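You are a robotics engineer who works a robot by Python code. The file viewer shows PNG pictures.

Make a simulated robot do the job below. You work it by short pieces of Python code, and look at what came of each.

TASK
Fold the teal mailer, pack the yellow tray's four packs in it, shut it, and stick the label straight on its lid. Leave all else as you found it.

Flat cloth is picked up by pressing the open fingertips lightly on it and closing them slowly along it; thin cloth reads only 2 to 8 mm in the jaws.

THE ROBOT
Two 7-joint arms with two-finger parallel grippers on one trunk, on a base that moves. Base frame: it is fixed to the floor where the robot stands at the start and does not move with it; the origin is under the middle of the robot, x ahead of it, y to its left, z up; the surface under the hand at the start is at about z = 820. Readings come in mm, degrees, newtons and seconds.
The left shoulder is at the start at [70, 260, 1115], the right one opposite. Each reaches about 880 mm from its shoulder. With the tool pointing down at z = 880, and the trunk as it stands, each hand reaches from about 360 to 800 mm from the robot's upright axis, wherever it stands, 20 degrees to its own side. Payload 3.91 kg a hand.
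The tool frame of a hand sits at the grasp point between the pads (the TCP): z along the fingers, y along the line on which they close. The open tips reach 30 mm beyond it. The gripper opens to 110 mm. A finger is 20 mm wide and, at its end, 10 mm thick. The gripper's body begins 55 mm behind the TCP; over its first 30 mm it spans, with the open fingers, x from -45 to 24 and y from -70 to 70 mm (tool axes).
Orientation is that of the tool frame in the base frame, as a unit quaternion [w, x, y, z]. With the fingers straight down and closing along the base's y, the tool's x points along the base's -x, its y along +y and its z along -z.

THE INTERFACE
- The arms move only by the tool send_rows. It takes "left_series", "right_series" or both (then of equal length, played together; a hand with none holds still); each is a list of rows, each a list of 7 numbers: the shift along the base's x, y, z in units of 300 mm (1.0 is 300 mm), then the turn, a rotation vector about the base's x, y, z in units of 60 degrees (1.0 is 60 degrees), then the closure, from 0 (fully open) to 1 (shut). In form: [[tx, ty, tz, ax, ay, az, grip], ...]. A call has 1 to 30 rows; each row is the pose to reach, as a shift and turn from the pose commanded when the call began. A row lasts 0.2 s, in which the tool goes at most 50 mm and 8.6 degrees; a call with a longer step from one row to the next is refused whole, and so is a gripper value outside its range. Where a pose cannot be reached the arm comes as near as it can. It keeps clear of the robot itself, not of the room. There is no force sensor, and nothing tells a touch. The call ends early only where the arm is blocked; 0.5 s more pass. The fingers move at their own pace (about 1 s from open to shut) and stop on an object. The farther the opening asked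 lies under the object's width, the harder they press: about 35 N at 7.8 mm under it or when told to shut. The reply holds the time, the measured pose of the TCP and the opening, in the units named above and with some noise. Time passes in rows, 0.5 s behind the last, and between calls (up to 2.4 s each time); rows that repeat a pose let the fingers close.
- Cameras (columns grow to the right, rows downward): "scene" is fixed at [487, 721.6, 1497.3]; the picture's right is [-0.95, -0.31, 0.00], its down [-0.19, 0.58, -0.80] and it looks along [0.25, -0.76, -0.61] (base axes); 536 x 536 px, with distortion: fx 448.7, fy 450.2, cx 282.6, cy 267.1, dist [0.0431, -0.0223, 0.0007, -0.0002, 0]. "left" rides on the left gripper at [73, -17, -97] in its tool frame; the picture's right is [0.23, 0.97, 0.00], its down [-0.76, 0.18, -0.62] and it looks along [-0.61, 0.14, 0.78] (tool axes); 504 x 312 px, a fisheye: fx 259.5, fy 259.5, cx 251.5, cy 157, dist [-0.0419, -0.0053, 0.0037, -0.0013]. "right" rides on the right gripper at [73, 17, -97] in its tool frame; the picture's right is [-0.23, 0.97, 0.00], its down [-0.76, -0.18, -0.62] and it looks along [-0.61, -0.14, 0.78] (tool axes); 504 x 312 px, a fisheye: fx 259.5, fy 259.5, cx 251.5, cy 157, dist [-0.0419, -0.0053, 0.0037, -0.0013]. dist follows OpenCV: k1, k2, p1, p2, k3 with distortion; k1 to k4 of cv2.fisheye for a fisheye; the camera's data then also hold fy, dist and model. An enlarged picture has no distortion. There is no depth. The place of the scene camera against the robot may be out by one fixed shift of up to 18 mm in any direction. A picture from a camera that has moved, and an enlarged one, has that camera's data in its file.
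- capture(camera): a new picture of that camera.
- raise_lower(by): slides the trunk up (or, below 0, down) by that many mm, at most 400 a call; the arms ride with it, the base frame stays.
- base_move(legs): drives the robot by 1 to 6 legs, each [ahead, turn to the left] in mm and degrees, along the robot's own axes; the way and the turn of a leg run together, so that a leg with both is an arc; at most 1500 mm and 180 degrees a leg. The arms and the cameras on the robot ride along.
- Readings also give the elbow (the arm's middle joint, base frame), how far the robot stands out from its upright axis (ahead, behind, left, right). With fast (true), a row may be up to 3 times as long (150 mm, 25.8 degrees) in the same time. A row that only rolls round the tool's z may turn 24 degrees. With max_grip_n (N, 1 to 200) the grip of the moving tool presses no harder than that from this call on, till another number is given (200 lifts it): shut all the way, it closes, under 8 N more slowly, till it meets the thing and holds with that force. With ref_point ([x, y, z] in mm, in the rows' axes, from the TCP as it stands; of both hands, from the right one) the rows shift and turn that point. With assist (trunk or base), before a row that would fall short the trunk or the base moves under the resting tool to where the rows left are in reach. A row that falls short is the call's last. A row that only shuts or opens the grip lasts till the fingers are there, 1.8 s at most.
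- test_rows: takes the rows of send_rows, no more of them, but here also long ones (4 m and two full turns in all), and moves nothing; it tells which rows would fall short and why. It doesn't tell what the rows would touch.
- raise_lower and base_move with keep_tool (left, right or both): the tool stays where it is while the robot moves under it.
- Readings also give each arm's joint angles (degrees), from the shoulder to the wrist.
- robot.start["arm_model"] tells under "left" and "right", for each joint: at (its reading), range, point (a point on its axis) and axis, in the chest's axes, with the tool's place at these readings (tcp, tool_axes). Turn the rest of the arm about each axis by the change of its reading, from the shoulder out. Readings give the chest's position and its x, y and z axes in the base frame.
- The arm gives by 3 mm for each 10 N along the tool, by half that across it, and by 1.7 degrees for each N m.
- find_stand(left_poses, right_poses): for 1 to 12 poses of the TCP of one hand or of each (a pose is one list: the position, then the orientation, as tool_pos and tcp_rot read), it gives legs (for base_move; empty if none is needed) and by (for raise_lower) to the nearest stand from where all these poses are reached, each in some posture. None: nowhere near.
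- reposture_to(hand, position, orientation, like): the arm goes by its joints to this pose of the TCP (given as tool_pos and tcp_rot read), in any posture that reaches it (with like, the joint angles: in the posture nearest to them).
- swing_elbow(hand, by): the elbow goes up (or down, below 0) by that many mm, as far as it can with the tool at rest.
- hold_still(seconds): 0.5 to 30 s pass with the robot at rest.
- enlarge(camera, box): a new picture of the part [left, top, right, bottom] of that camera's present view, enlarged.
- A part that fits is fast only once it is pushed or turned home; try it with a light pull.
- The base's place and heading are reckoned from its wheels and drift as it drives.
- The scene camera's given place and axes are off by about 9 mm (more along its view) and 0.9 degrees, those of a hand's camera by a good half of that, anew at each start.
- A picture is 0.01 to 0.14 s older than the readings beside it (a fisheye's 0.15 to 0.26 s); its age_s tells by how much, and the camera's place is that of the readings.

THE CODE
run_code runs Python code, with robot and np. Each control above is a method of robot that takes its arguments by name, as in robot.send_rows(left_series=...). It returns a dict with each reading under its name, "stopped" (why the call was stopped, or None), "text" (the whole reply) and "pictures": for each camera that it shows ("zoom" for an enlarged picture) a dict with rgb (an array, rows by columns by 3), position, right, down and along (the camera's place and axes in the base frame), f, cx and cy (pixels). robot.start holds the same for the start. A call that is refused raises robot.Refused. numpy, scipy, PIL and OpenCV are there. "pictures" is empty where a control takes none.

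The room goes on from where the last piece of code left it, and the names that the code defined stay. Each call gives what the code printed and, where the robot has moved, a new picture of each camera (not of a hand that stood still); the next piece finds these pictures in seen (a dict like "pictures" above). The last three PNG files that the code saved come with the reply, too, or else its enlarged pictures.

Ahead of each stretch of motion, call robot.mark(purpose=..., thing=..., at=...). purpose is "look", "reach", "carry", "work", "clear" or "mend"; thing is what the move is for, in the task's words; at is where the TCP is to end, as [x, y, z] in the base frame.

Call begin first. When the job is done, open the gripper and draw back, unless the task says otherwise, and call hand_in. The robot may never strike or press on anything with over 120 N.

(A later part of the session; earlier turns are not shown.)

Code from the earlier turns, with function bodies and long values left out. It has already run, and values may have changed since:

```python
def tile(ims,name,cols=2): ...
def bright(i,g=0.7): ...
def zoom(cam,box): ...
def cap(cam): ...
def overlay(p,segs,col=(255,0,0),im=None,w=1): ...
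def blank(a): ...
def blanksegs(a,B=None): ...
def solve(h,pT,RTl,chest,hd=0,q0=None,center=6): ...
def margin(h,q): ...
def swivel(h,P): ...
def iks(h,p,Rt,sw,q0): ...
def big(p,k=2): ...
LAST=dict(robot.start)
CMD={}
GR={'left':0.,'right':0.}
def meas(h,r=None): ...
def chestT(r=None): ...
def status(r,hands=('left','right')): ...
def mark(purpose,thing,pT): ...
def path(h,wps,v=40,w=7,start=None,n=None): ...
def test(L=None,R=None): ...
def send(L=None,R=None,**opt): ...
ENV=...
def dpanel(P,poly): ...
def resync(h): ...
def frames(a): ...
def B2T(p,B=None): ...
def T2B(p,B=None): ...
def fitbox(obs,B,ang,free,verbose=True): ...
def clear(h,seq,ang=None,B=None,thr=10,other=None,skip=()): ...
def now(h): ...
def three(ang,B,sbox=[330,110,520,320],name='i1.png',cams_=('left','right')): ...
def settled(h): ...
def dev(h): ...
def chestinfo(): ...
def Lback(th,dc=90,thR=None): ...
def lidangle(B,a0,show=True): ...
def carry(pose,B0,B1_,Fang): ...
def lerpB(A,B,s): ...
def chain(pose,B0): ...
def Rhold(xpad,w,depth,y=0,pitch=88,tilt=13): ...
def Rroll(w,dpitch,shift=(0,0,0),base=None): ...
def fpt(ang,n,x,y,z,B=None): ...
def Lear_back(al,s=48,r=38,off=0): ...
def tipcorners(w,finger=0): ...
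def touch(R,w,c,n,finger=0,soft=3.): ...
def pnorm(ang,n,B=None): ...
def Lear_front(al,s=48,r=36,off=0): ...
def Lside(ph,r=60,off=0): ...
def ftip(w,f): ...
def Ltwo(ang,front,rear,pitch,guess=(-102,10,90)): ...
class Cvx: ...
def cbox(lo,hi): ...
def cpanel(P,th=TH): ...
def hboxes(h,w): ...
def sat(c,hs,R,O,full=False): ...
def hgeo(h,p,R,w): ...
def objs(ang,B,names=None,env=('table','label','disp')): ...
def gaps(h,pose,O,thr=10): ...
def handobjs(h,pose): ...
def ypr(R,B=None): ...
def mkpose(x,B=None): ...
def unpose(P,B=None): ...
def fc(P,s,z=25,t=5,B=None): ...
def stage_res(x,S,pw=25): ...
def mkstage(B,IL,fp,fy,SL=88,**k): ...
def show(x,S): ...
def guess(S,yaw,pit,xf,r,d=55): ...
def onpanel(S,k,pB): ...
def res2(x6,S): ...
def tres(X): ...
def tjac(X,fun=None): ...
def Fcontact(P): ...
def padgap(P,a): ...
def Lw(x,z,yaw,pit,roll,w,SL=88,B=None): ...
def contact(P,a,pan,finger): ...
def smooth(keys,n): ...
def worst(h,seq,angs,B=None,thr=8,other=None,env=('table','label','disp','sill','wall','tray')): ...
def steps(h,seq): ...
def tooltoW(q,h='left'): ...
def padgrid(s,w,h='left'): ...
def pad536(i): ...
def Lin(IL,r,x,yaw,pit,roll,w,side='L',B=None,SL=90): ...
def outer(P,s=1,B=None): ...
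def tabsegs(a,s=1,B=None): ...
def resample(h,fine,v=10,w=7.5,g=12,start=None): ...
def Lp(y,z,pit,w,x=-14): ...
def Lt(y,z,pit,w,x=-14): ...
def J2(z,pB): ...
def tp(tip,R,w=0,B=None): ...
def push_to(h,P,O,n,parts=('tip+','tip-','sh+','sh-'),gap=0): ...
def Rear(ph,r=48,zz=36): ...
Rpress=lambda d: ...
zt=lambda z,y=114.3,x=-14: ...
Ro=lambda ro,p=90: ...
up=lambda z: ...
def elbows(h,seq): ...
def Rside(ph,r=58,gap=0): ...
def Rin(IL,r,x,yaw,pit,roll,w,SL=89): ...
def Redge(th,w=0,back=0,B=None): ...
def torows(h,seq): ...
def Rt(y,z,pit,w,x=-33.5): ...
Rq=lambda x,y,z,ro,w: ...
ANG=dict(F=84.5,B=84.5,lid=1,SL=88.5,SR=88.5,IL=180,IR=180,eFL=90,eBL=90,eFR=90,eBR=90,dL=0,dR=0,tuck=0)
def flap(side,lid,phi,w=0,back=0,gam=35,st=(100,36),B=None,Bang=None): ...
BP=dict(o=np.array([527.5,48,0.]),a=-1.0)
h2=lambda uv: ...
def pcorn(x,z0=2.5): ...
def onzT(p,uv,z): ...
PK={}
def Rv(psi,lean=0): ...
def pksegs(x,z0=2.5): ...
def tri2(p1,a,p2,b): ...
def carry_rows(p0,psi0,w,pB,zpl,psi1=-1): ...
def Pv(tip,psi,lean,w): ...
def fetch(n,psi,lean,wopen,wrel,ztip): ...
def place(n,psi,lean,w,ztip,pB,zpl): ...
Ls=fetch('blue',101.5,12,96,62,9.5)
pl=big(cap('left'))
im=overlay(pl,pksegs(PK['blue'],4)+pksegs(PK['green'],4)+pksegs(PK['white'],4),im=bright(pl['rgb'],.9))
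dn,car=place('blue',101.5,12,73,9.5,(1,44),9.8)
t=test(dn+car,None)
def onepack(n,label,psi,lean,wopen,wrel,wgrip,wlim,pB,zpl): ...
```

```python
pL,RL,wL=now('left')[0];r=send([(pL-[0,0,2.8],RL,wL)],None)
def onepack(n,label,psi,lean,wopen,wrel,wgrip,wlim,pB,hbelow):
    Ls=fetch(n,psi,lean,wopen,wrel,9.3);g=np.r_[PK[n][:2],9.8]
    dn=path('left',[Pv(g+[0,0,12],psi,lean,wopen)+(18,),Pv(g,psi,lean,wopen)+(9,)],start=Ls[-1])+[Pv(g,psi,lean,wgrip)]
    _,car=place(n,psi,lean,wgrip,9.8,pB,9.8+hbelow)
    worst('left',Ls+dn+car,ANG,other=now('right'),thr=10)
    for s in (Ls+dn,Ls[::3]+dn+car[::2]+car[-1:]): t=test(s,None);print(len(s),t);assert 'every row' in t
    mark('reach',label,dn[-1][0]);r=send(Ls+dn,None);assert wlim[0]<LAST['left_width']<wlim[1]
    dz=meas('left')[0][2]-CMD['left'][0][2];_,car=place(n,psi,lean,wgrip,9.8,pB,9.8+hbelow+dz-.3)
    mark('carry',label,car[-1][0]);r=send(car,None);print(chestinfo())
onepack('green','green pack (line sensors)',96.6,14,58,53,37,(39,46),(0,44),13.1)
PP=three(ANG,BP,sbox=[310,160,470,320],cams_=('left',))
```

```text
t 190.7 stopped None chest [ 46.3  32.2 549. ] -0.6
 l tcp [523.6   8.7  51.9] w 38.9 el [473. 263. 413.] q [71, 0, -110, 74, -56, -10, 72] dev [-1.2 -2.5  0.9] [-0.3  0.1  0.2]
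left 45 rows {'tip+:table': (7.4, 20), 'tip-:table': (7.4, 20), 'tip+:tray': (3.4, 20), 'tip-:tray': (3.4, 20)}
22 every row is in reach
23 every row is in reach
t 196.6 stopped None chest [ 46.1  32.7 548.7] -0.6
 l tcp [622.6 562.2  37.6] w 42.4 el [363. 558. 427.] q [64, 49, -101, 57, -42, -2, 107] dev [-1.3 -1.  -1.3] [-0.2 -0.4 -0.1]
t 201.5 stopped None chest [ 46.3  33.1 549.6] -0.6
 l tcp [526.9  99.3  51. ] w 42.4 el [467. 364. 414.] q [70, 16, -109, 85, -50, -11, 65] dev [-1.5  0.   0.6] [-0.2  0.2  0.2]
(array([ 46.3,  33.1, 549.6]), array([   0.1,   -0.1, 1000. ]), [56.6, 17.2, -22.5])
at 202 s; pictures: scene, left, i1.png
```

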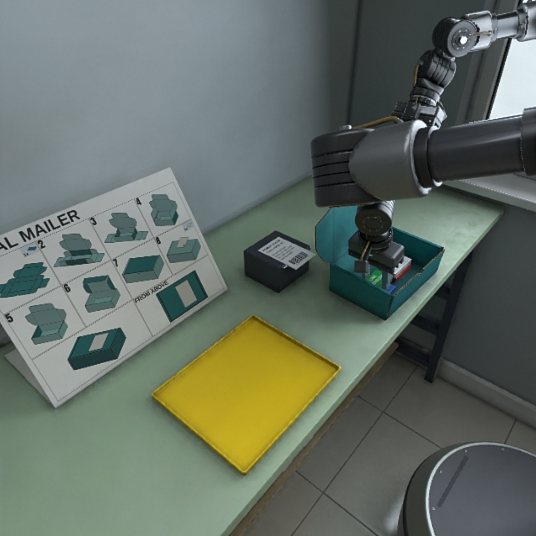

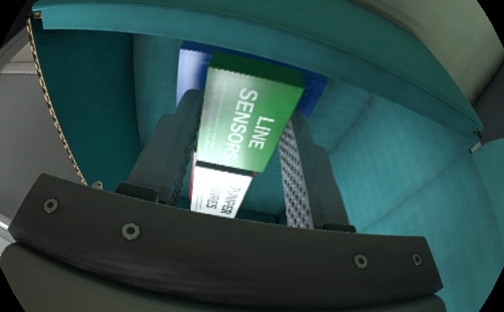

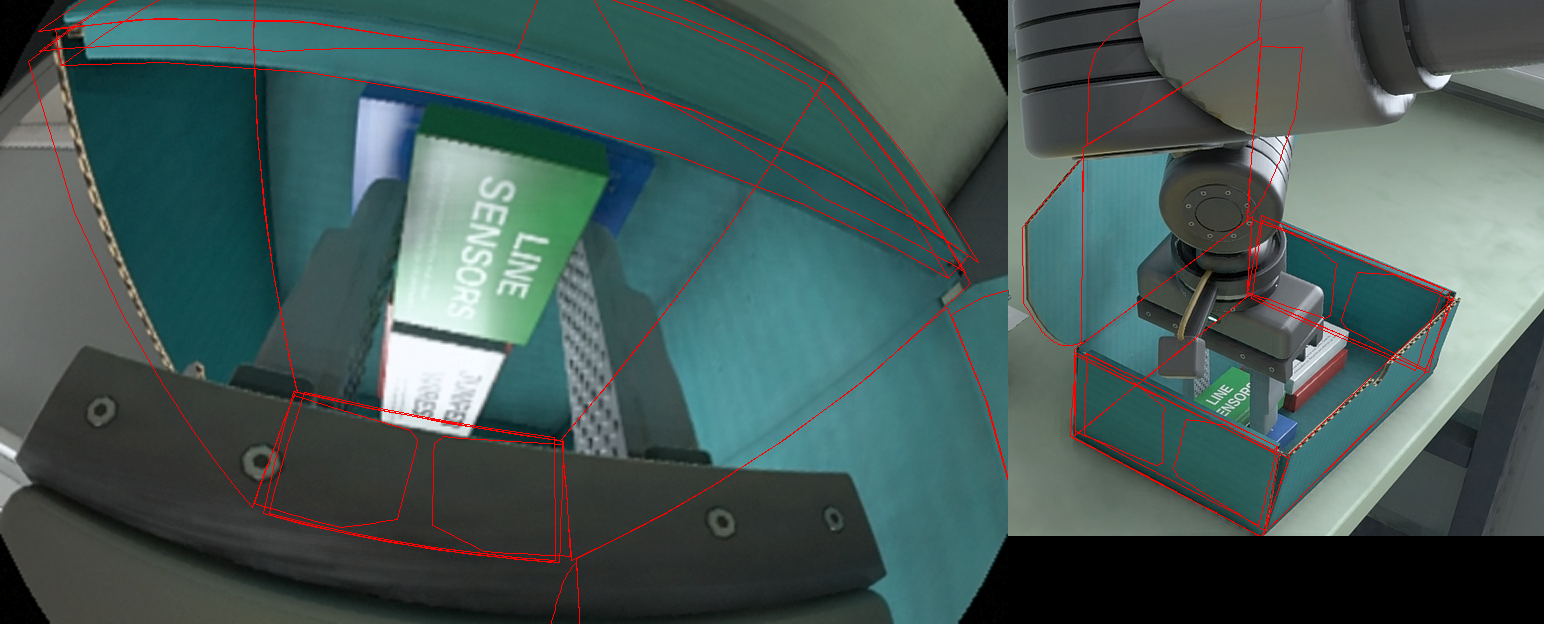

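```python
pL,RL,_=now('left')[0];t0=pL+30*RL[:,2]
Ls=[(pL-[0,0,.6],RL,56)]+path('left',[Pv(t0+[0,0,22],-1,14,56)+(16,),Pv(t0+[2,35,100],-1,17,50),Pv((575,205,195),-1,26,40),flap('L',1,0,36,back=58)],v=42,w=6,start=(pL-[0,0,.6],RL,56))
worst('left',Ls,ANG,other=now('right'),thr=14);t=test(Ls,None);print(len(Ls),t);assert 'every row' in t
mark('reach','teal mailer: left dust flap',flap('L',1,0)[0]);r=send(Ls,None);status(r)
PP=three(ANG,BP,sbox=[300,150,470,320])
```

```text
left 9 rows {'tip+:dL': (13.2, 7)}
9 every row is in reach
t 204.7 stopped None chest [ 46.5  33.4 548.3] -0.6
 l tcp [624.3 239.6 241.7] w 36.1 el [432. 504. 520.] q [86, 39, -101, 82, -54, 27, 49] dev [-1.9  0.4 -2.1] [-0.2 -0.1 -0.1]
t 204.7 stopped None chest [ 46.5  33.4 548.3] -0.6
 l tcp [624.3 239.6 241.7] w 36.1 el [432. 504. 520.] q [86, 39, -101, 82, -54, 27, 49] dev [-1.9  0.4 -2.1] [-0.2 -0.1 -0.1]
 r tcp [ 622.5 -149.9  248.8] w 35.7 el [ 435. -428.  515.] q [85, 36, -97, 83, -55, 24, 53] dev [ 0.2  0.7 -0.7] [-0.1  0.1  0.4]
at 205 s; pictures: scene, left, i1.png
```

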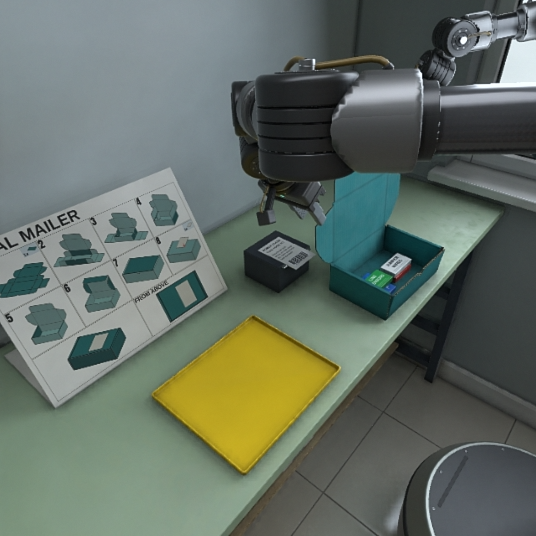

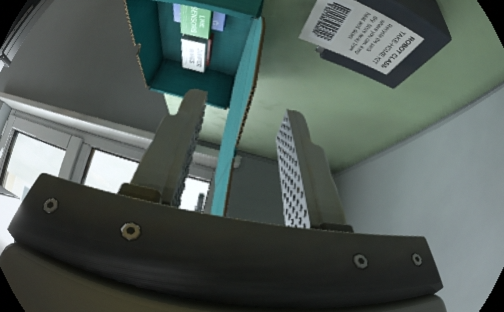

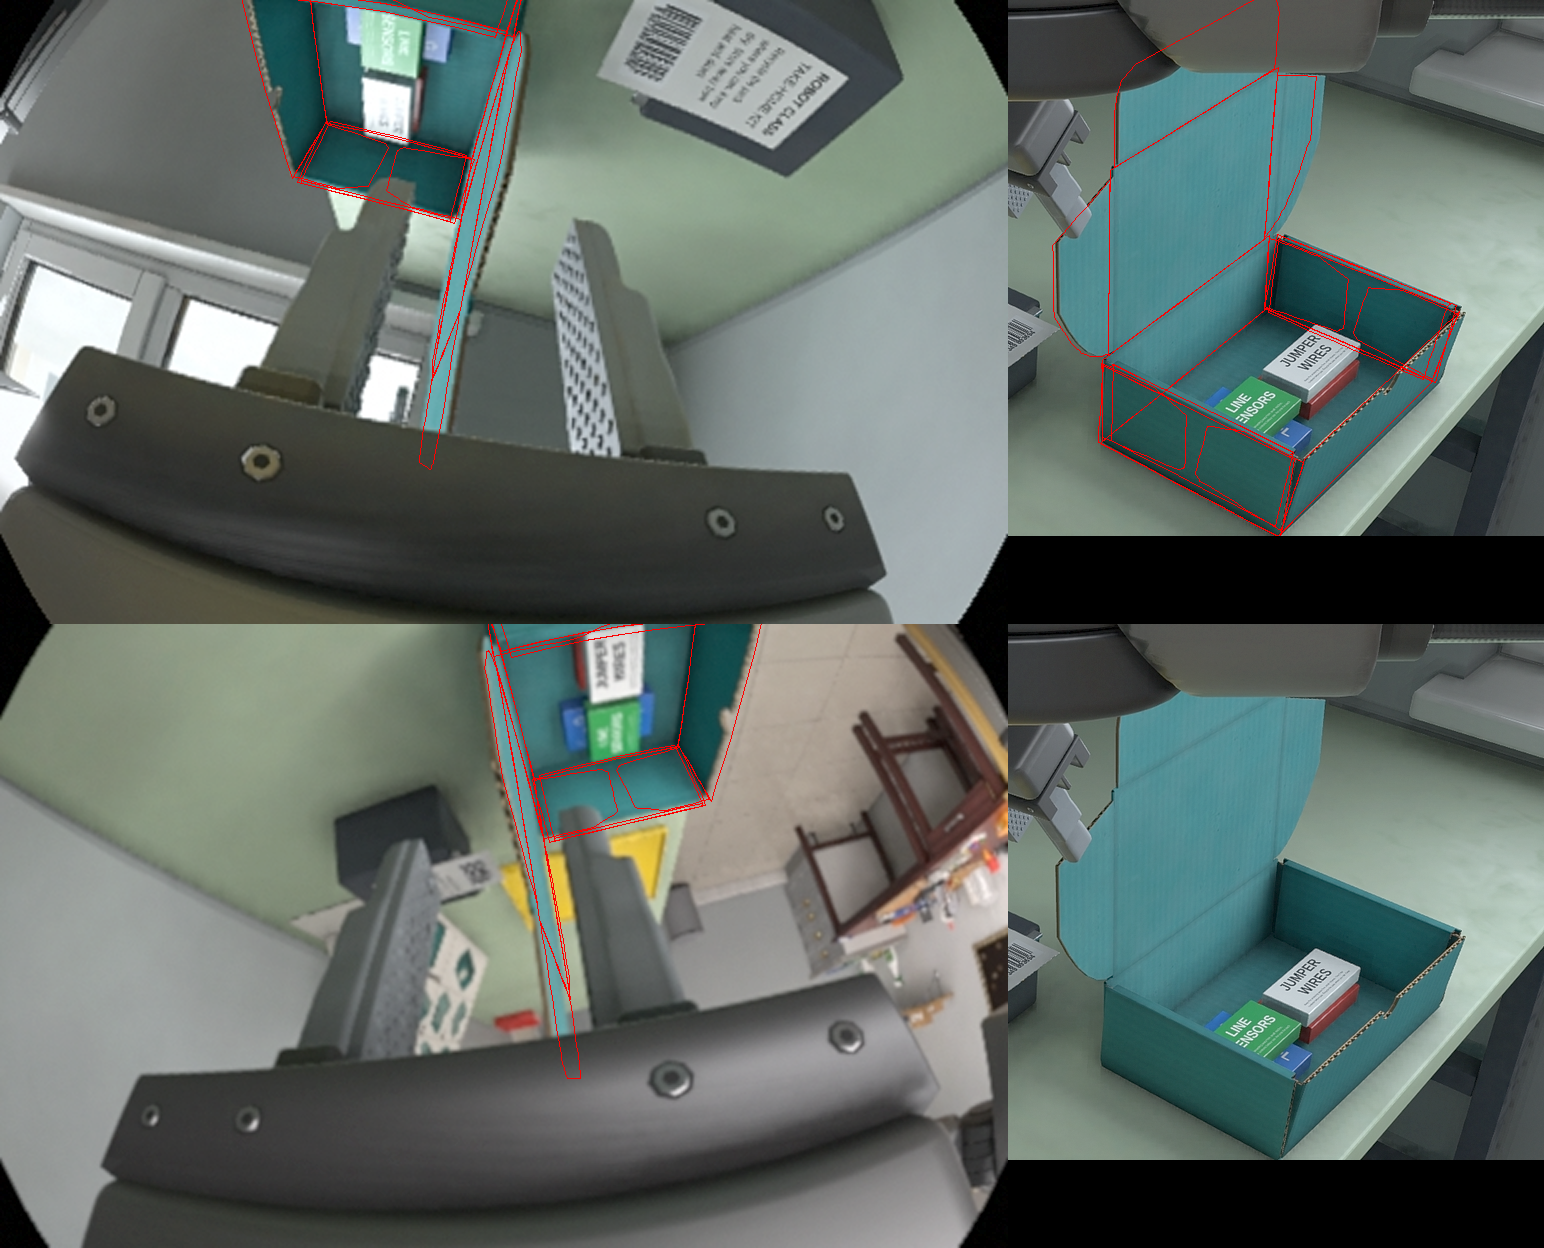

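```python
LABL=zoom('left',[290,0,460,100]);LABS=zoom('scene',[240,222,320,302])
resync('left');resync('right');BP=dict(o=np.array([528.3,48,0.]),a=-1.0)
appr=lambda s:[flap(s,1,0,w,back=b) for b,w in ((48,36),(34,32),(20,28),(8,24),(1,21),(0,21))]
KK=smooth([(0,1,0),(1,1,4),(7,2,48),(12,8,88),(14,17,96),(17,36,96),(20,53,95),(21,55.5,95)],22)
tw=lambda s:[flap(s,l,p) for l,p in KK]
angs=[dict(ANG,lid=l,dL=p,dR=p) for l,p in KK]
for h,s,o in (('left','L','R'),('right','R','L')):
    steps(h,appr(s)+tw(s));worst(h,tw(s),angs,other=tw(o),thr=9)
print(test(appr('L')[::2]+tw('L'),appr('R')[::2]+tw('R')))
print(elbows('right',appr('R')+tw('R'))[::3].round());print(elbows('left',appr('L')+tw('L'))[::3].round())
def pg(a,n1,n2):
    P=blank(a)[n1];E_=np.concatenate([np.linspace(P[i],P[(i+1)%len(P)],30) for i in range(len(P))]);return round(float(dpanel(E_,blank(a)[n2]).min()-1.5),1)
print([(round(a['lid']),round(a['dL']),pg(a,'dL','spL'),pg(a,'dL','IL')) for a in angs[8:]])
```

```text
max step 15.1 8.6
left 22 rows {'tip+:dL': (-1.5, 0), 'sh+:dL': (-1.5, 0), 'tip-:dL': (-1.5, 0), 'sh-:dL': (-1.5, 0)}
max step 16.3 8.6
right 22 rows {'tip+:dR': (-1.5, 0), 'sh+:dR': (-1.5, 0), 'tip-:dR': (-1.5, 0), 'sh-:dR': (-1.5, 0)}
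left hand would fall short: row 15, 16, 17, 18, 19, 20, 21, 22, 23, 24, 25 (row 15: joint 5, 7 at its end (1 is at the shoulder); short by 3.0 mm and 2.0 degrees; another posture of the arm reaches the last pose; with assist the robot looks for a place from which the rows are in reach)
right hand would fall short: row 15, 16, 17, 18, 19, 20, 21, 22, 23, 24, 25 (row 15: joint 5, 7 at its end (1 is at the shoulder); short by 7.0 mm and 5.0 degrees; another posture of the arm reaches the last pose; with assist the robot looks for a place from which the rows are in reach)
[[ 437. -426.  509.   84.   36.  -97.   84.  -54.   22.   54.    0.]
 [ 444. -408.  488.   80.   33.  -98.   82.  -51.   19.   54.    0.]
 [ 440. -413.  480.   79.   34.  -97.   85.  -50.   15.   58.    0.]
 [ 421. -438.  466.   75.   39.  -93.   99.  -47.   -4.   79.    0.]
 [ 423. -431.  455.   73.   37.  -92.  110.  -50.  -27.  107.    0.]
 [ 457. -367.  454.   75.   26.  -95.  116.  -69.  -48.  151.    0.]
 [ 447. -330.  392.   64.   21.  -87.  110.  -81.  -63.  169.   30.]
 [ 302. -281.  221.   27.   12.  -52.  116.  -81. -107.  139.    0.]
 [ 465. -225.  398.   70.    3. -143.  111.   -0. -112.  148.    7.]
 [ 448. -203.  364.   65.   -1. -144.   98.  -17. -112.  165.   36.]]
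[[ 436.  497.  519.   86.   37. -101.   80.  -54.   27.   49.    0.]
 [ 442.  481.  497.   82.   34. -101.   79.  -51.   24.   50.    0.]
 [ 438.  488.  490.   81.   35. -100.   82.  -49.   20.   54.    0.]
 [ 414.  518.  476.   77.   41.  -95.   97.  -46.    1.   75.    0.]
 [ 410.  519.  464.   74.   41.  -93.  110.  -47.  -23.  102.    0.]
 [ 442.  469.  459.   75.   32.  -96.  117.  -62.  -46.  142.    0.]
 [ 444.  422.  406.   66.   24.  -88.  114.  -81.  -61.  169.   21.]
 [ 309.  387.  235.   29.   18.  -54.  119.  -81. -102.  140.    0.]
 [ 467.  315.  405.   72.    6. -144.  114.   -9. -112.  157.    3.]
 [ 453.  293.  372.   66.    3. -144.  101.  -22. -112.  169.   34.]]
[(3, 61, 1.8, 1.8), (4, 70, 2.2, 2.2), (5, 78, 2.9, 2.9), (7, 85, 3.5, 3.5), (9, 90, 4.1, 4.1), (14, 95, 4.5, 4.5), (19, 96, 4.4, 4.4), (25, 96, 4.3, 4.3), (31, 96, 4.3, 4.3), (37, 96, 4.4, 4.3), (43, 96, 4.6, 4.2), (49, 95, 4.8, 4.2), (53, 95, 5.0, 4.1), (56, 95, 5.1, 4.1)]
at 205 s; pictures: scene, 651_zoom.png, 652_zoom.png
```

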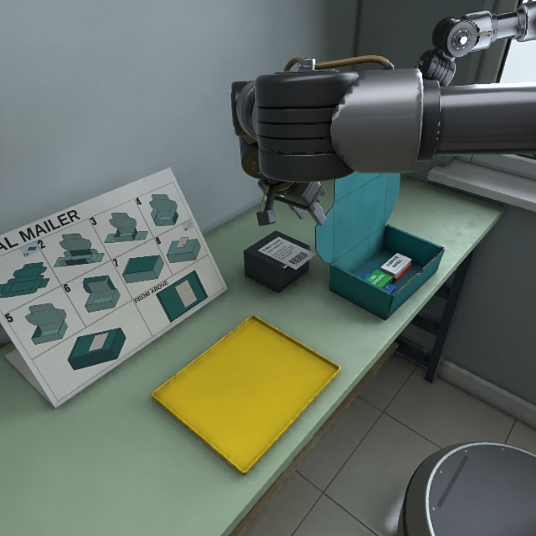

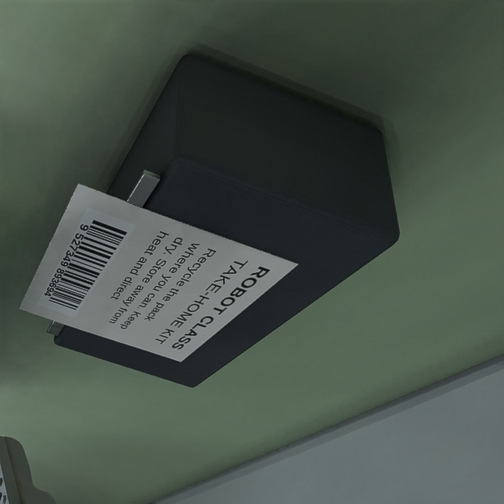

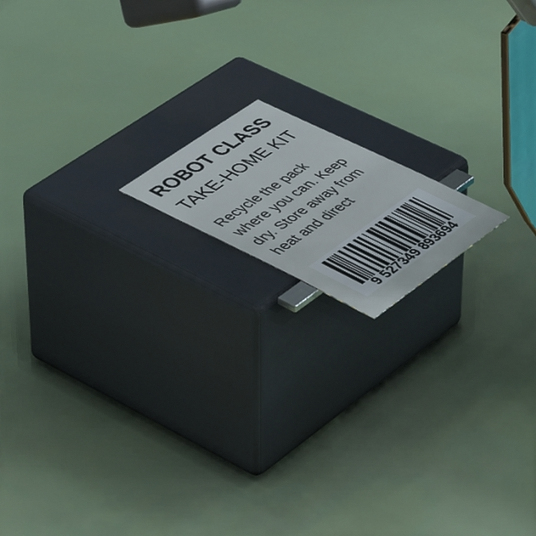

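```python
ch=chestT()[0]
def family(h,P,q0,sws=range(120,-41,-10)):
    """follow the elbow circle from q0"""
    p=np.array(P[0])-ch;q,e,a,Pj=solve(h,P[0],P[1],ch,0,q0,center=0);s0=swivel(h,Pj-ch);out={}
    for rng in ([s for s in sws if s<=s0],[s for s in sws if s>s0][::-1]):
        qq=q.copy()
        for sw in rng:
            t=iks(h,p,P[1],sw,qq)
            if t is None:break
            qq=t[0];out[sw]=(qq.copy(),t[1][3]+ch)
    return s0,q,out
for h,s in (('right','R'),('left','L')):
    q=np.array(LAST[h+'_joint angles'])
    for l,p in ((1,0),(1,25),(2,48),(3,61),(4,70),(5,80),(7,88)):
        s0,q,o=family(h,flap(s,l,p),q);print(h,l,p,'sw',round(s0),' '.join(f"{k}:{margin(h,v[0]):.0f}" for k,v in sorted(o.items())))
    for k in (90,70,50,30,10): print('   ',k,o[k][0].round(),o[k][1].round())
```

```text
right 1 0 sw 97 -30:-60 -20:-50 -10:-42 0:-35 10:-29 20:-23 30:-17 40:-11 50:-4 60:3 70:10 80:18 90:27 100:37 110:33 120:22
right 1 25 sw 91 -40:-108 -30:-81 -20:-62 -10:-49 0:-38 10:-29 20:-21 30:-13 40:-5 50:2 60:10 70:18 80:27 90:35 100:43 110:32 120:20
right 2 48 sw 91 -40:-127 -30:-107 -20:-81 -10:-62 0:-47 10:-36 20:-26 30:-17 40:-9 50:-0 60:8 70:16 80:24 90:32 100:32 110:32 120:22
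right 3 61 sw 92 -40:-150 -30:-137 -20:-118 -10:-91 0:-66 10:-50 20:-38 30:-27 40:-18 50:-9 60:-1 70:7 80:15 90:23 100:29 110:28 120:24
right 4 70 sw 94 -40:-168 -30:-158 -20:-146 -10:-131 0:-107 10:-76 20:-56 30:-42 40:-31 50:-21 60:-12 70:-4 80:4 90:12 100:19 110:17 120:14
right 5 80 sw 92 -40:-184 -30:-175 -20:-166 -10:-156 0:-144 10:-127 20:-103 30:-74 40:-55 50:-41 60:-30 70:-20 80:-12 90:-3 100:-4 110:-6 120:-9
right 7 88 sw 87 -40:-195 -30:-187 -20:-178 -10:-169 0:-159 10:-148 20:-134 30:-114 40:-88 50:-65 60:-49 70:-37 80:-27 90:-23 100:-24 110:-26 120:-28
    90 [  71.   13.  -91.  112. -101.  -55.  195.] [ 471. -279.  423.]
    70 [  58.   11.  -73.  110. -121.  -62.  196.] [ 441. -268.  356.]
    50 [  47.    4.  -57.  107. -149.  -68.  206.] [ 404. -225.  301.]
    30 [  34.   -7.  -45.  106. -198.  -70.  242.] [ 345. -157.  253.]
    10 [  24.  -17.  -33.  109. -232.  -64.  259.] [ 285. -101.  232.]
left 1 0 sw 99 -30:-54 -20:-47 -10:-41 0:-35 10:-29 20:-23 30:-18 40:-12 50:-6 60:1 70:8 80:16 90:25 100:35 110:33 120:21
left 1 25 sw 93 -40:-106 -30:-79 -20:-61 -10:-48 0:-38 10:-29 20:-21 30:-14 40:-6 50:2 60:10 70:18 80:26 90:35 100:44 110:31 120:19
left 2 48 sw 92 -40:-119 -30:-97 -20:-74 -10:-57 0:-45 10:-34 20:-24 30:-16 40:-7 50:1 60:9 70:17 80:26 90:33 100:33 110:31 120:20
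left 3 61 sw 93 -40:-139 -30:-122 -20:-99 -10:-75 0:-57 10:-44 20:-33 30:-23 40:-14 50:-5 60:3 70:11 80:19 90:27 100:29 110:28 120:22
left 4 70 sw 94 -40:-157 -30:-145 -20:-130 -10:-108 0:-80 10:-60 20:-45 30:-34 40:-24 50:-14 60:-6 70:2 80:10 90:18 100:26 110:26 120:23
left 5 80 sw 97 -40:-176 -30:-167 -20:-157 -10:-145 0:-129 10:-106 20:-77 30:-57 40:-43 50:-32 60:-22 70:-13 80:-4 90:4 100:6 110:3 120:1
left 7 88 sw 89 -40:-190 -30:-181 -20:-173 -10:-163 0:-152 10:-139 20:-122 30:-97 40:-72 50:-54 60:-41 70:-30 80:-20 90:-14 100:-16 110:-18 120:-20
    90 [ 71.  19. -91. 115. -95. -56. 186.] [464. 387. 427.]
    70 [  58.   17.  -71.  113. -114.  -61.  185.] [435. 377. 359.]
    50 [  46.   10.  -54.  111. -138.  -67.  191.] [402. 336. 302.]
    30 [  36.   -2.  -40.  108. -181.  -72.  219.] [359. 260. 258.]
    10 [  26.  -14.  -29.  111. -223.  -67.  245.] [300. 190. 233.]
at 205 s; pictures: none, as the robot has not moved
```

```python
for l in (15,20,25,30): print(l,[(p,pg(dict(ANG,lid=l,dL=p),'dL','spL'),pg(dict(ANG,lid=l,dL=p),'dL','SL')) for p in (30,50,70,80,90)])
def closing(gam,st,lend,n=22):
    KK=smooth([(0,1,0),(1,2,4),(7,13,48),(12,23,86),(14,29,95),(17,0.5*(29+lend)+2,96),(20,lend-1.5,95),(21,lend,95)],n)
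    return KK,(lambda s:[flap(s,l,p,gam=gam,st=st) for l,p in KK]),(lambda s:[flap(s,1,0,w,back=b,gam=gam,st=st) for b,w in ((48,36),(34,32),(20,28),(8,24),(1,21),(0,21))])
for gam,st,lend in ((35,(100,36),55),(42,(100,36),52),(48,(100,36),49),(55,(100,36),46)):
    KK,tw,appr=closing(gam,st,lend);print(gam,test(appr('L')[::2]+tw('L'),appr('R')[::2]+tw('R')))
    E_=elbows('right',appr('R')+tw('R'));print(E_[[5,12,16,20,24,27]].round())
```

```text
15 [(30, 1.8, 1.7), (50, -0.1, 2.6), (70, 0.9, 5.4), (80, 2.3, 7.9), (90, 3.7, 9.8)]
20 [(30, 1.1, 1.2), (50, -0.9, 1.6), (70, 0.1, 4.1), (80, 1.7, 7.0), (90, 3.6, 9.7)]
25 [(30, 0.3, 0.5), (50, -1.7, 0.3), (70, -1.1, 3.0), (80, 0.5, 6.3), (90, 3.5, 9.7)]
30 [(30, -0.4, -0.2), (50, -2.4, -1.1), (70, -2.7, 1.5), (80, -0.4, 5.2), (90, 3.5, 9.6)]
35 left hand would fall short: row 22, 23, 24, 25 (row 22: joint 3, 6 at its end (1 is at the shoulder); short by 7.0 mm and 3.0 degrees; another posture of the arm reaches the last pose; with assist the robot looks for a place from which the rows are in reach)
right hand would fall short: row 22, 23, 24, 25 (row 22: joint 6 at its end (1 is at the shoulder); short by 10.0 mm and 4.0 degrees; another posture of the arm reaches the last pose; with assist the robot looks for a place from which the rows are in reach)
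[[ 446. -404.  484.   80.   33.  -98.   81.  -51.   19.   54.    0.]
 [ 401. -448.  429.   67.   40.  -93.  119.  -40.  -43.   98.    0.]
 [ 336. -345.  262.   35.   22.  -55.  121.  -81.  -85.  128.    0.]
 [ 332. -300.  244.   34.   16.  -68.  115.  -79. -110.  152.    0.]
 [ 460. -216.  386.   69.    1. -144.  106.   -7. -112.  155.   19.]
 [ 449. -204.  366.   65.   -1. -144.   98.  -17. -112.  165.   35.]]
42 every row is in reach
[[ 433. -420.  468.   76.   35.  -96.   81.  -46.   23.   51.    0.]
 [ 367. -470.  399.   59.   45.  -89.  120.  -25.  -44.   81.    0.]
 [ 271. -328.  217.   24.   20.  -79.  121.   81.  -65.  -15.    0.]
 [ 165. -225.  172.    5.    4.  -64.  111.   80.  -35.  -18.    0.]
 [ 143. -249.  170.    3.    8.  -71.   98.   76.  -13.    3.    0.]
 [ 140. -249.  170.    2.    8.  -72.   91.   76.   -5.   10.    0.]]
48 every row is in reach
[[ 423. -429.  453.   73.   37.  -94.   80.  -42.   27.   49.    0.]
 [ 337. -481.  374.   51.   47.  -86.  119.  -11.  -41.   67.    0.]
 [ 265. -345.  220.   24.   23.  -83.  120.   76.  -56.   -7.    0.]
 [ 173. -241.  173.    7.    7.  -70.  108.   81.  -29.  -11.    0.]
 [ 157. -250.  172.    5.    8.  -74.   95.   79.  -10.    6.    0.]
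 [ 153. -248.  171.    4.    8.  -75.   88.   79.   -3.   12.    0.]]
55 every row is in reach
[[ 412. -437.  436.   69.   38.  -92.   78.  -38.   32.   47.    0.]
 [ 307. -487.  348.   43.   48.  -82.  118.    1.  -36.   54.    0.]
 [ 227. -351.  207.   17.   24.  -77.  118.   66.  -44.   -2.    0.]
 [ 176. -250.  174.    8.    8.  -73.  103.   81.  -21.   -4.    0.]
 [ 163. -246.  172.    6.    7.  -76.   90.   81.   -6.   10.    0.]
 [ 159. -242.  171.    5.    7.  -76.   85.   81.    0.   15.    0.]]
at 205 s; pictures: scene
```

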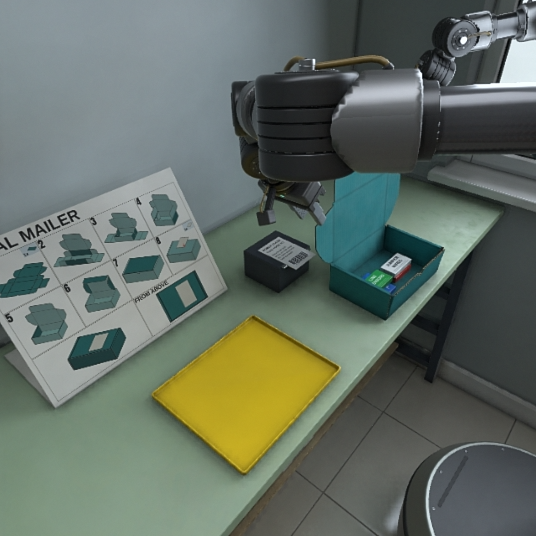

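```python
GAM=52;fl=lambda s,l,p,w=0,back=0:flap(s,l,p,w,back,gam=GAM)
KK=smooth([(0,1,0),(1,1.5,4),(7,9,48),(12,19,85),(14,26,95),(17,39,96),(20,49,95),(21,50,95)],24)
tw=lambda s:[fl(s,l,p) for l,p in KK];angs=[dict(ANG,lid=l,dL=p,dR=p) for l,p in KK]
ap={s:path(h,[flap(s,1,0,32,back=38,gam=46),fl(s,1,0,24,14),fl(s,1,0,20,0)],v=16,w=4,n=7) for h,s in (('left','L'),('right','R'))}
for h,s,o in (('left','L','R'),('right','R','L')):
    steps(h,ap[s]+tw(s));worst(h,ap[s],ANG,thr=7);worst(h,tw(s),angs,other=tw(o),thr=14);clear(h,tw(s)[-2:],angs[-2:],BP,thr=30,skip=('dL','dR','lid'))
t=test(ap['L'][1::3]+ap['L'][-1:]+tw('L'),ap['R'][1::3]+ap['R'][-1:]+tw('R'));print(t);assert 'every row' in t
print([(round(a['lid']),round(a['dL']),pg(a,'dL','spL')) for a in angs[4:15]])
mark('reach','teal mailer: both dust flaps',ap['L'][-1][0]);r=send(ap['L']+[fl('L',1,0)],ap['R']+[fl('R',1,0)])
PP=three(ANG,BP,sbox=[300,150,470,320])
```

```text
max step 12.5 7.2
left 7 rows clear
left 24 rows {'tip+:dL': (-1.5, 0), 'sh+:dL': (-1.5, 0), 'tip-:dL': (-1.5, 0), 'sh-:dL': (-1.5, 0), 'cam:table': (8.3, 23)}
left 2 rows; {'f+:F': (22.8, 1), 'f+:eFL': (25.2, 1), 'f+:SL': (24.8, 1), 'f+:spL': (26.5, 1), 'f+:IL': (26.5, 1), 'f-:F': (23.4, 1), 'rail:F': (17.2, 1), 'rail:eFL': (19.2, 1), 'rail:SL': (21.2, 1), 'rail:spL': (24.9, 1), 'rail:IL': (24.9, 1), 'cam:table': (20.3, 1)}
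max step 12.4 7.2
right 7 rows clear
right 24 rows {'tip+:dR': (-1.5, 0), 'sh+:dR': (-1.5, 0), 'tip-:dR': (-1.5, 0), 'sh-:dR': (-1.5, 0), 'cam:table': (8.9, 23)}
right 2 rows; {'f+:F': (23.4, 1), 'f-:F': (22.8, 1), 'f-:eFR': (25.2, 1), 'f-:SR': (24.8, 1), 'f-:spR': (26.5, 1), 'f-:IR': (26.5, 1), 'rail:F': (17.2, 1), 'rail:eFR': (19.2, 1), 'rail:SR': (21.2, 1), 'rail:spR': (24.9, 1), 'rail:IR': (24.9, 1), 'cam:table': (22.4, 1)}
every row is in reach
[(5, 27, 3.4), (6, 34, 2.4), (8, 41, 1.6), (9, 48, 0.9), (10, 55, 0.5), (12, 62, 0.5), (14, 68, 0.9), (15, 75, 1.5), (17, 81, 2.3), (20, 87, 3.0), (23, 92, 3.8)]
t 207.7 stopped None chest [ 45.9  33.5 548.3] -0.6
 l tcp [622.9 212.6 191.3] w 1.7 el [418. 505. 451.] q [73, 39, -95, 75, -41, 36, 44] dev [0.6 0.  1. ] [-0.4  0.2  0.1]
 r tcp [ 616.2 -118.3  189.2] w 1.8 el [ 416. -431.  442.] q [71, 37, -92, 78, -41, 30, 47] dev [-0.3  1.4 -1.1] [0.3 0.  0.1]
at 208 s; pictures: scene, right, left, i1.png
```

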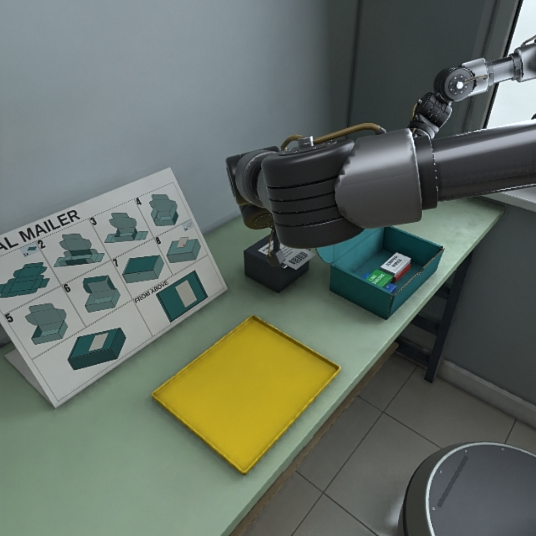

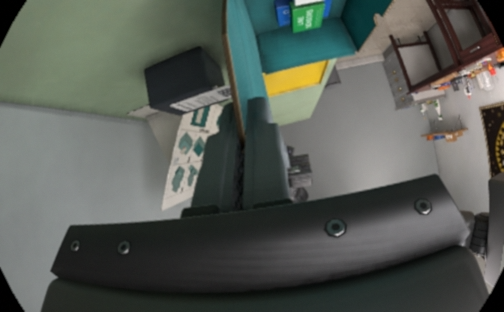

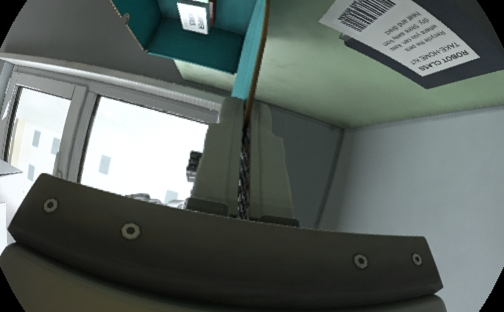

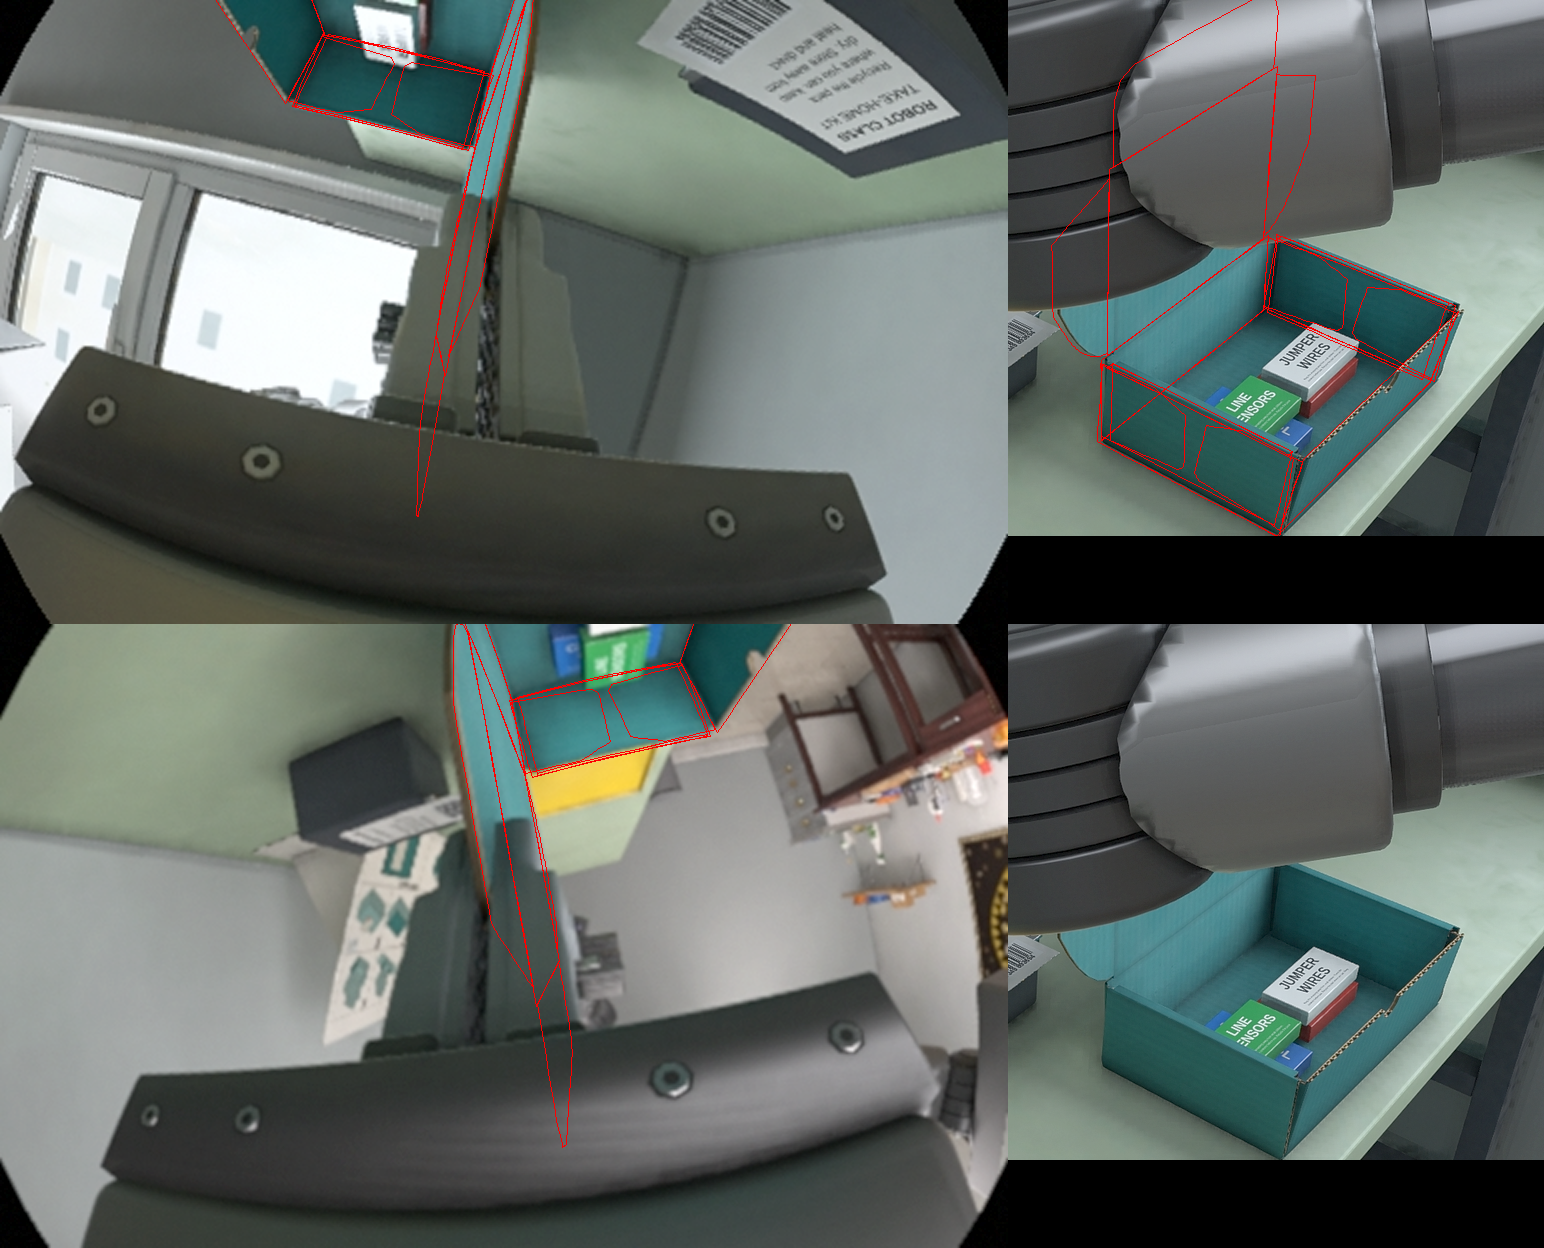

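```python
mark('work','teal mailer: dust flaps in, lid down',tw('L')[-1][0]);r=send(tw('L')[:17],tw('R')[:17]);print(chestinfo(),KK[16]);ANG.update(angs[16])
PP=three(ANG,BP,sbox=[300,150,470,320])
```

```text
t 212.1 stopped None chest [ 45.7  34.8 550.3] -0.6
 l tcp [509.1 147.1 156.9] w 2.0 el [164. 343. 173.] q [5, 12, -67, 109, 74, -25, -4] dev [-0.1 -2.   0.9] [-0.5 -0.5  0. ]
 r tcp [504.1 -54.2 155.8] w 1.8 el [ 144. -234.  172.] q [2, 6, -64, 106, 73, -22, -8] dev [-1.6 -1.8 -0.2] [-0.3 -0.5  0.4]
(array([ 45.7,  34.8, 550.3]), array([  -0.8,    0.4, 1000. ]), [56.5, 17.2, -22.5]) [29.68 95.5 ]
at 212 s; pictures: scene, right, left, i1.png
```

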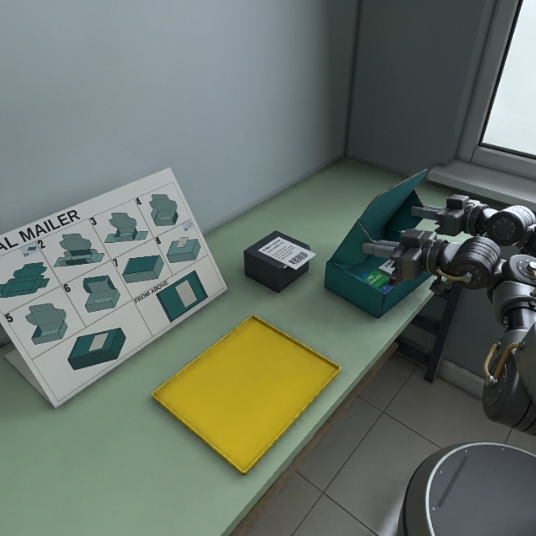

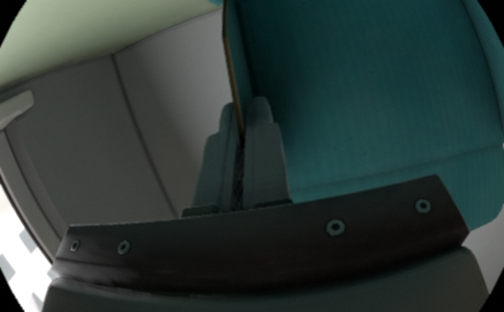

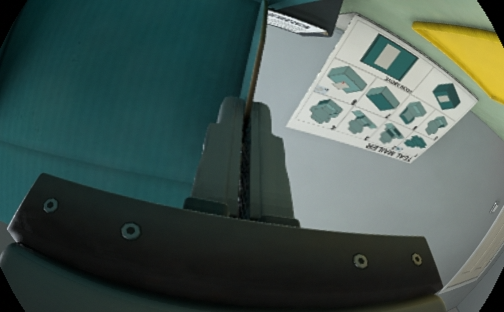

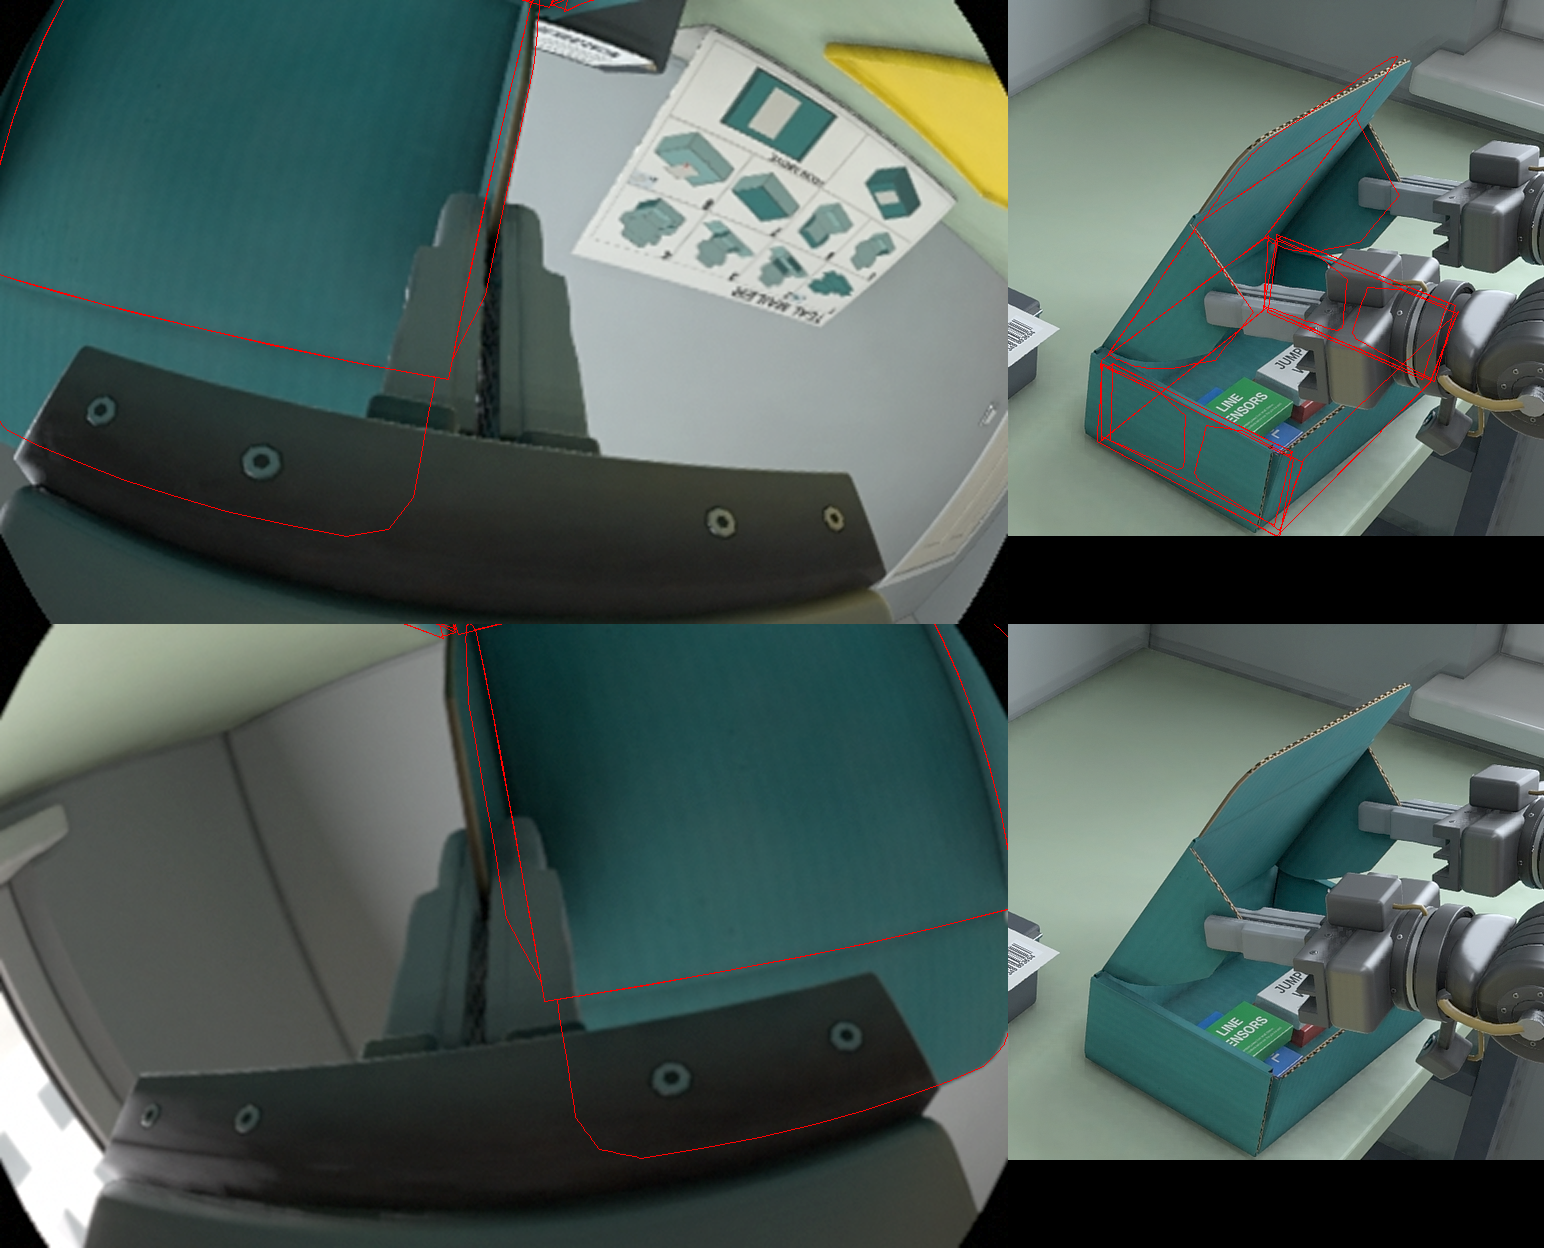

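```python
za=zoom('scene',[318,245,398,325]);zb=zoom('scene',[352,160,442,250]);zc=zoom('scene',[322,248,362,288]);zd=zoom('scene',[372,212,412,252])
tile([bright(z['rgb'],.6) for z in (za,zb,zc,zd)],'i1.png',2)
```

```text
at 212 s; pictures: i1.png
```

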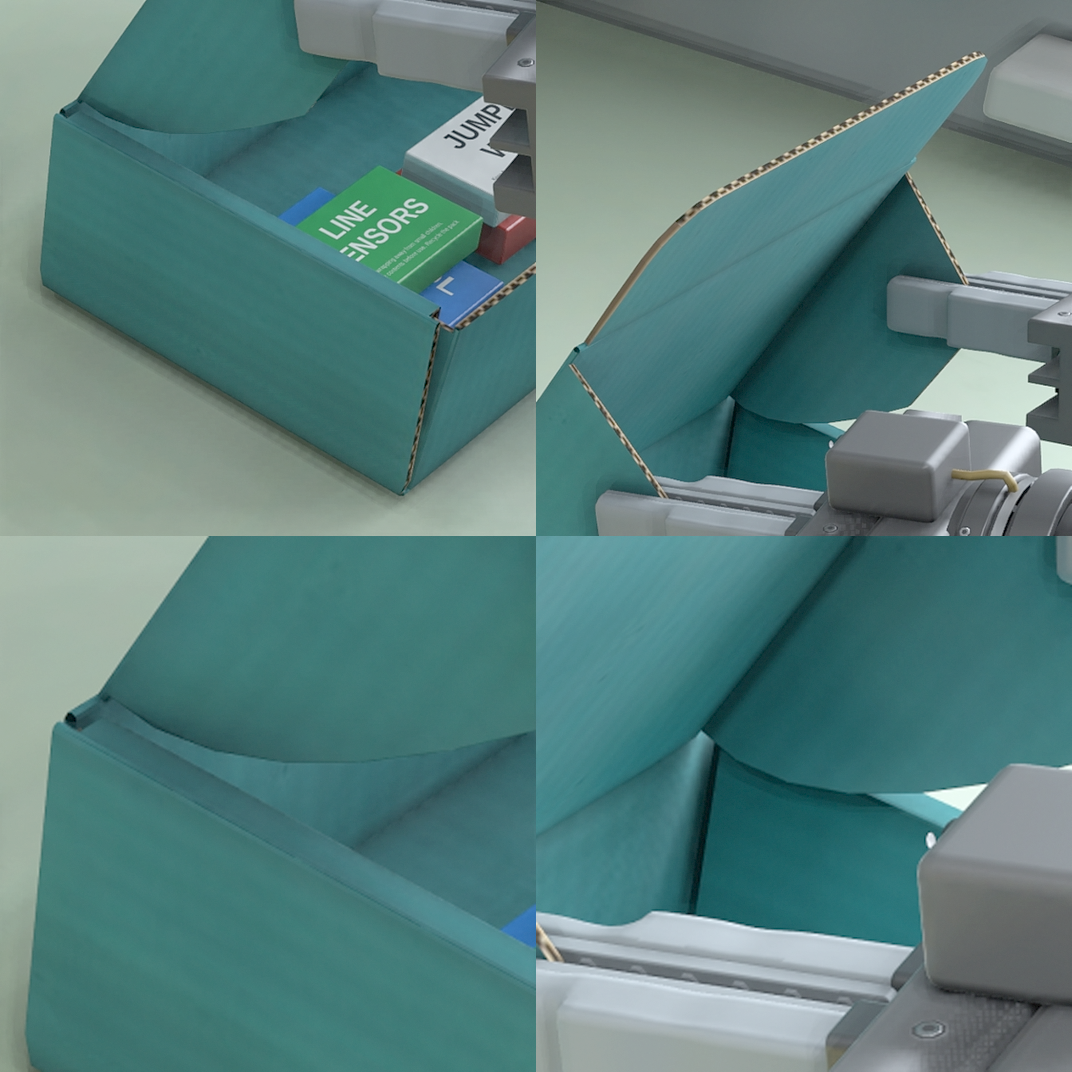

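```python
obs=[(za,'SL',(77,117.3,-1.5),(42,287)),(za,'SL',(-77,117.3,-1.5),(405,492)),(za,'SL',(77,188.5,-1.5),(54,116)),(za,'SL',(-77,188.5,-1.5),(440,324)),
(zb,'lid',(292.5,106.5,0),(42,349)),(zb,'lid',(286,106.5,0),(35,364)),(zb,'lid',(286,-106.5,1.5),(371,172)),(zb,'lid',(292.5,-106.5,0),(377,160)),(zb,'lid',(147,-106.5,1.5),(195,398)),(zc,'lid',(146,106.5,-1.5),(106,161)),(zc,'B',(146,114,0),(71,183))]
Bf,Af=fitbox(obs,BP,ANG,['u','v','a','B','lid'])
Bg,Ag=fitbox(obs,BP,ANG,['u','v','z','pitch','a','B','lid'])
for B_,A_ in ((BP,ANG),(Bf,Af),(Bg,Ag)):
    for h,s in (('left','L'),('right','R')):
        p,R=meas(h);F_=frames(A_)['d'+s];q=(np.linalg.inv(F_)@np.r_[T2B(p+30*R[:,2],B_)-[0,0,1.5],1])[:3];print(h,(q-[146,0,0]).round(1),end=' | ')
    print()
tile([overlay(z,blanksegs(Ag,Bg),im=bright(z['rgb'],.6)) for z in (za,zb)],'i1.png',2)
```

```text
{'u': 534.8, 'v': 46.6, 'a': -4.7, 'B': 89.2, 'lid': 26.0} res [2.8 0.7 0.8 2.1 2.9 2.1 0.3 1.2 2.5 0.4 2. ]
{'u': 533.5, 'v': 48.1, 'z': 1.5, 'pitch': 0.6, 'a': -4.7, 'B': 89.3, 'lid': 26.5} res [2.3 1.1 1.1 1.7 3.  2.2 0.3 1.1 2.3 0.4 1.8]
left [101.1 142.2   2.1] | right [ 100.7 -143.6   -1.8] | 
left [104.5 146.9   0.5] | right [  98.5 -136.7    0.4] | 
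left [103.5 146.7   1.9] | right [  97.5 -136.2   -0.9] |
at 212 s; pictures: i1.png
```

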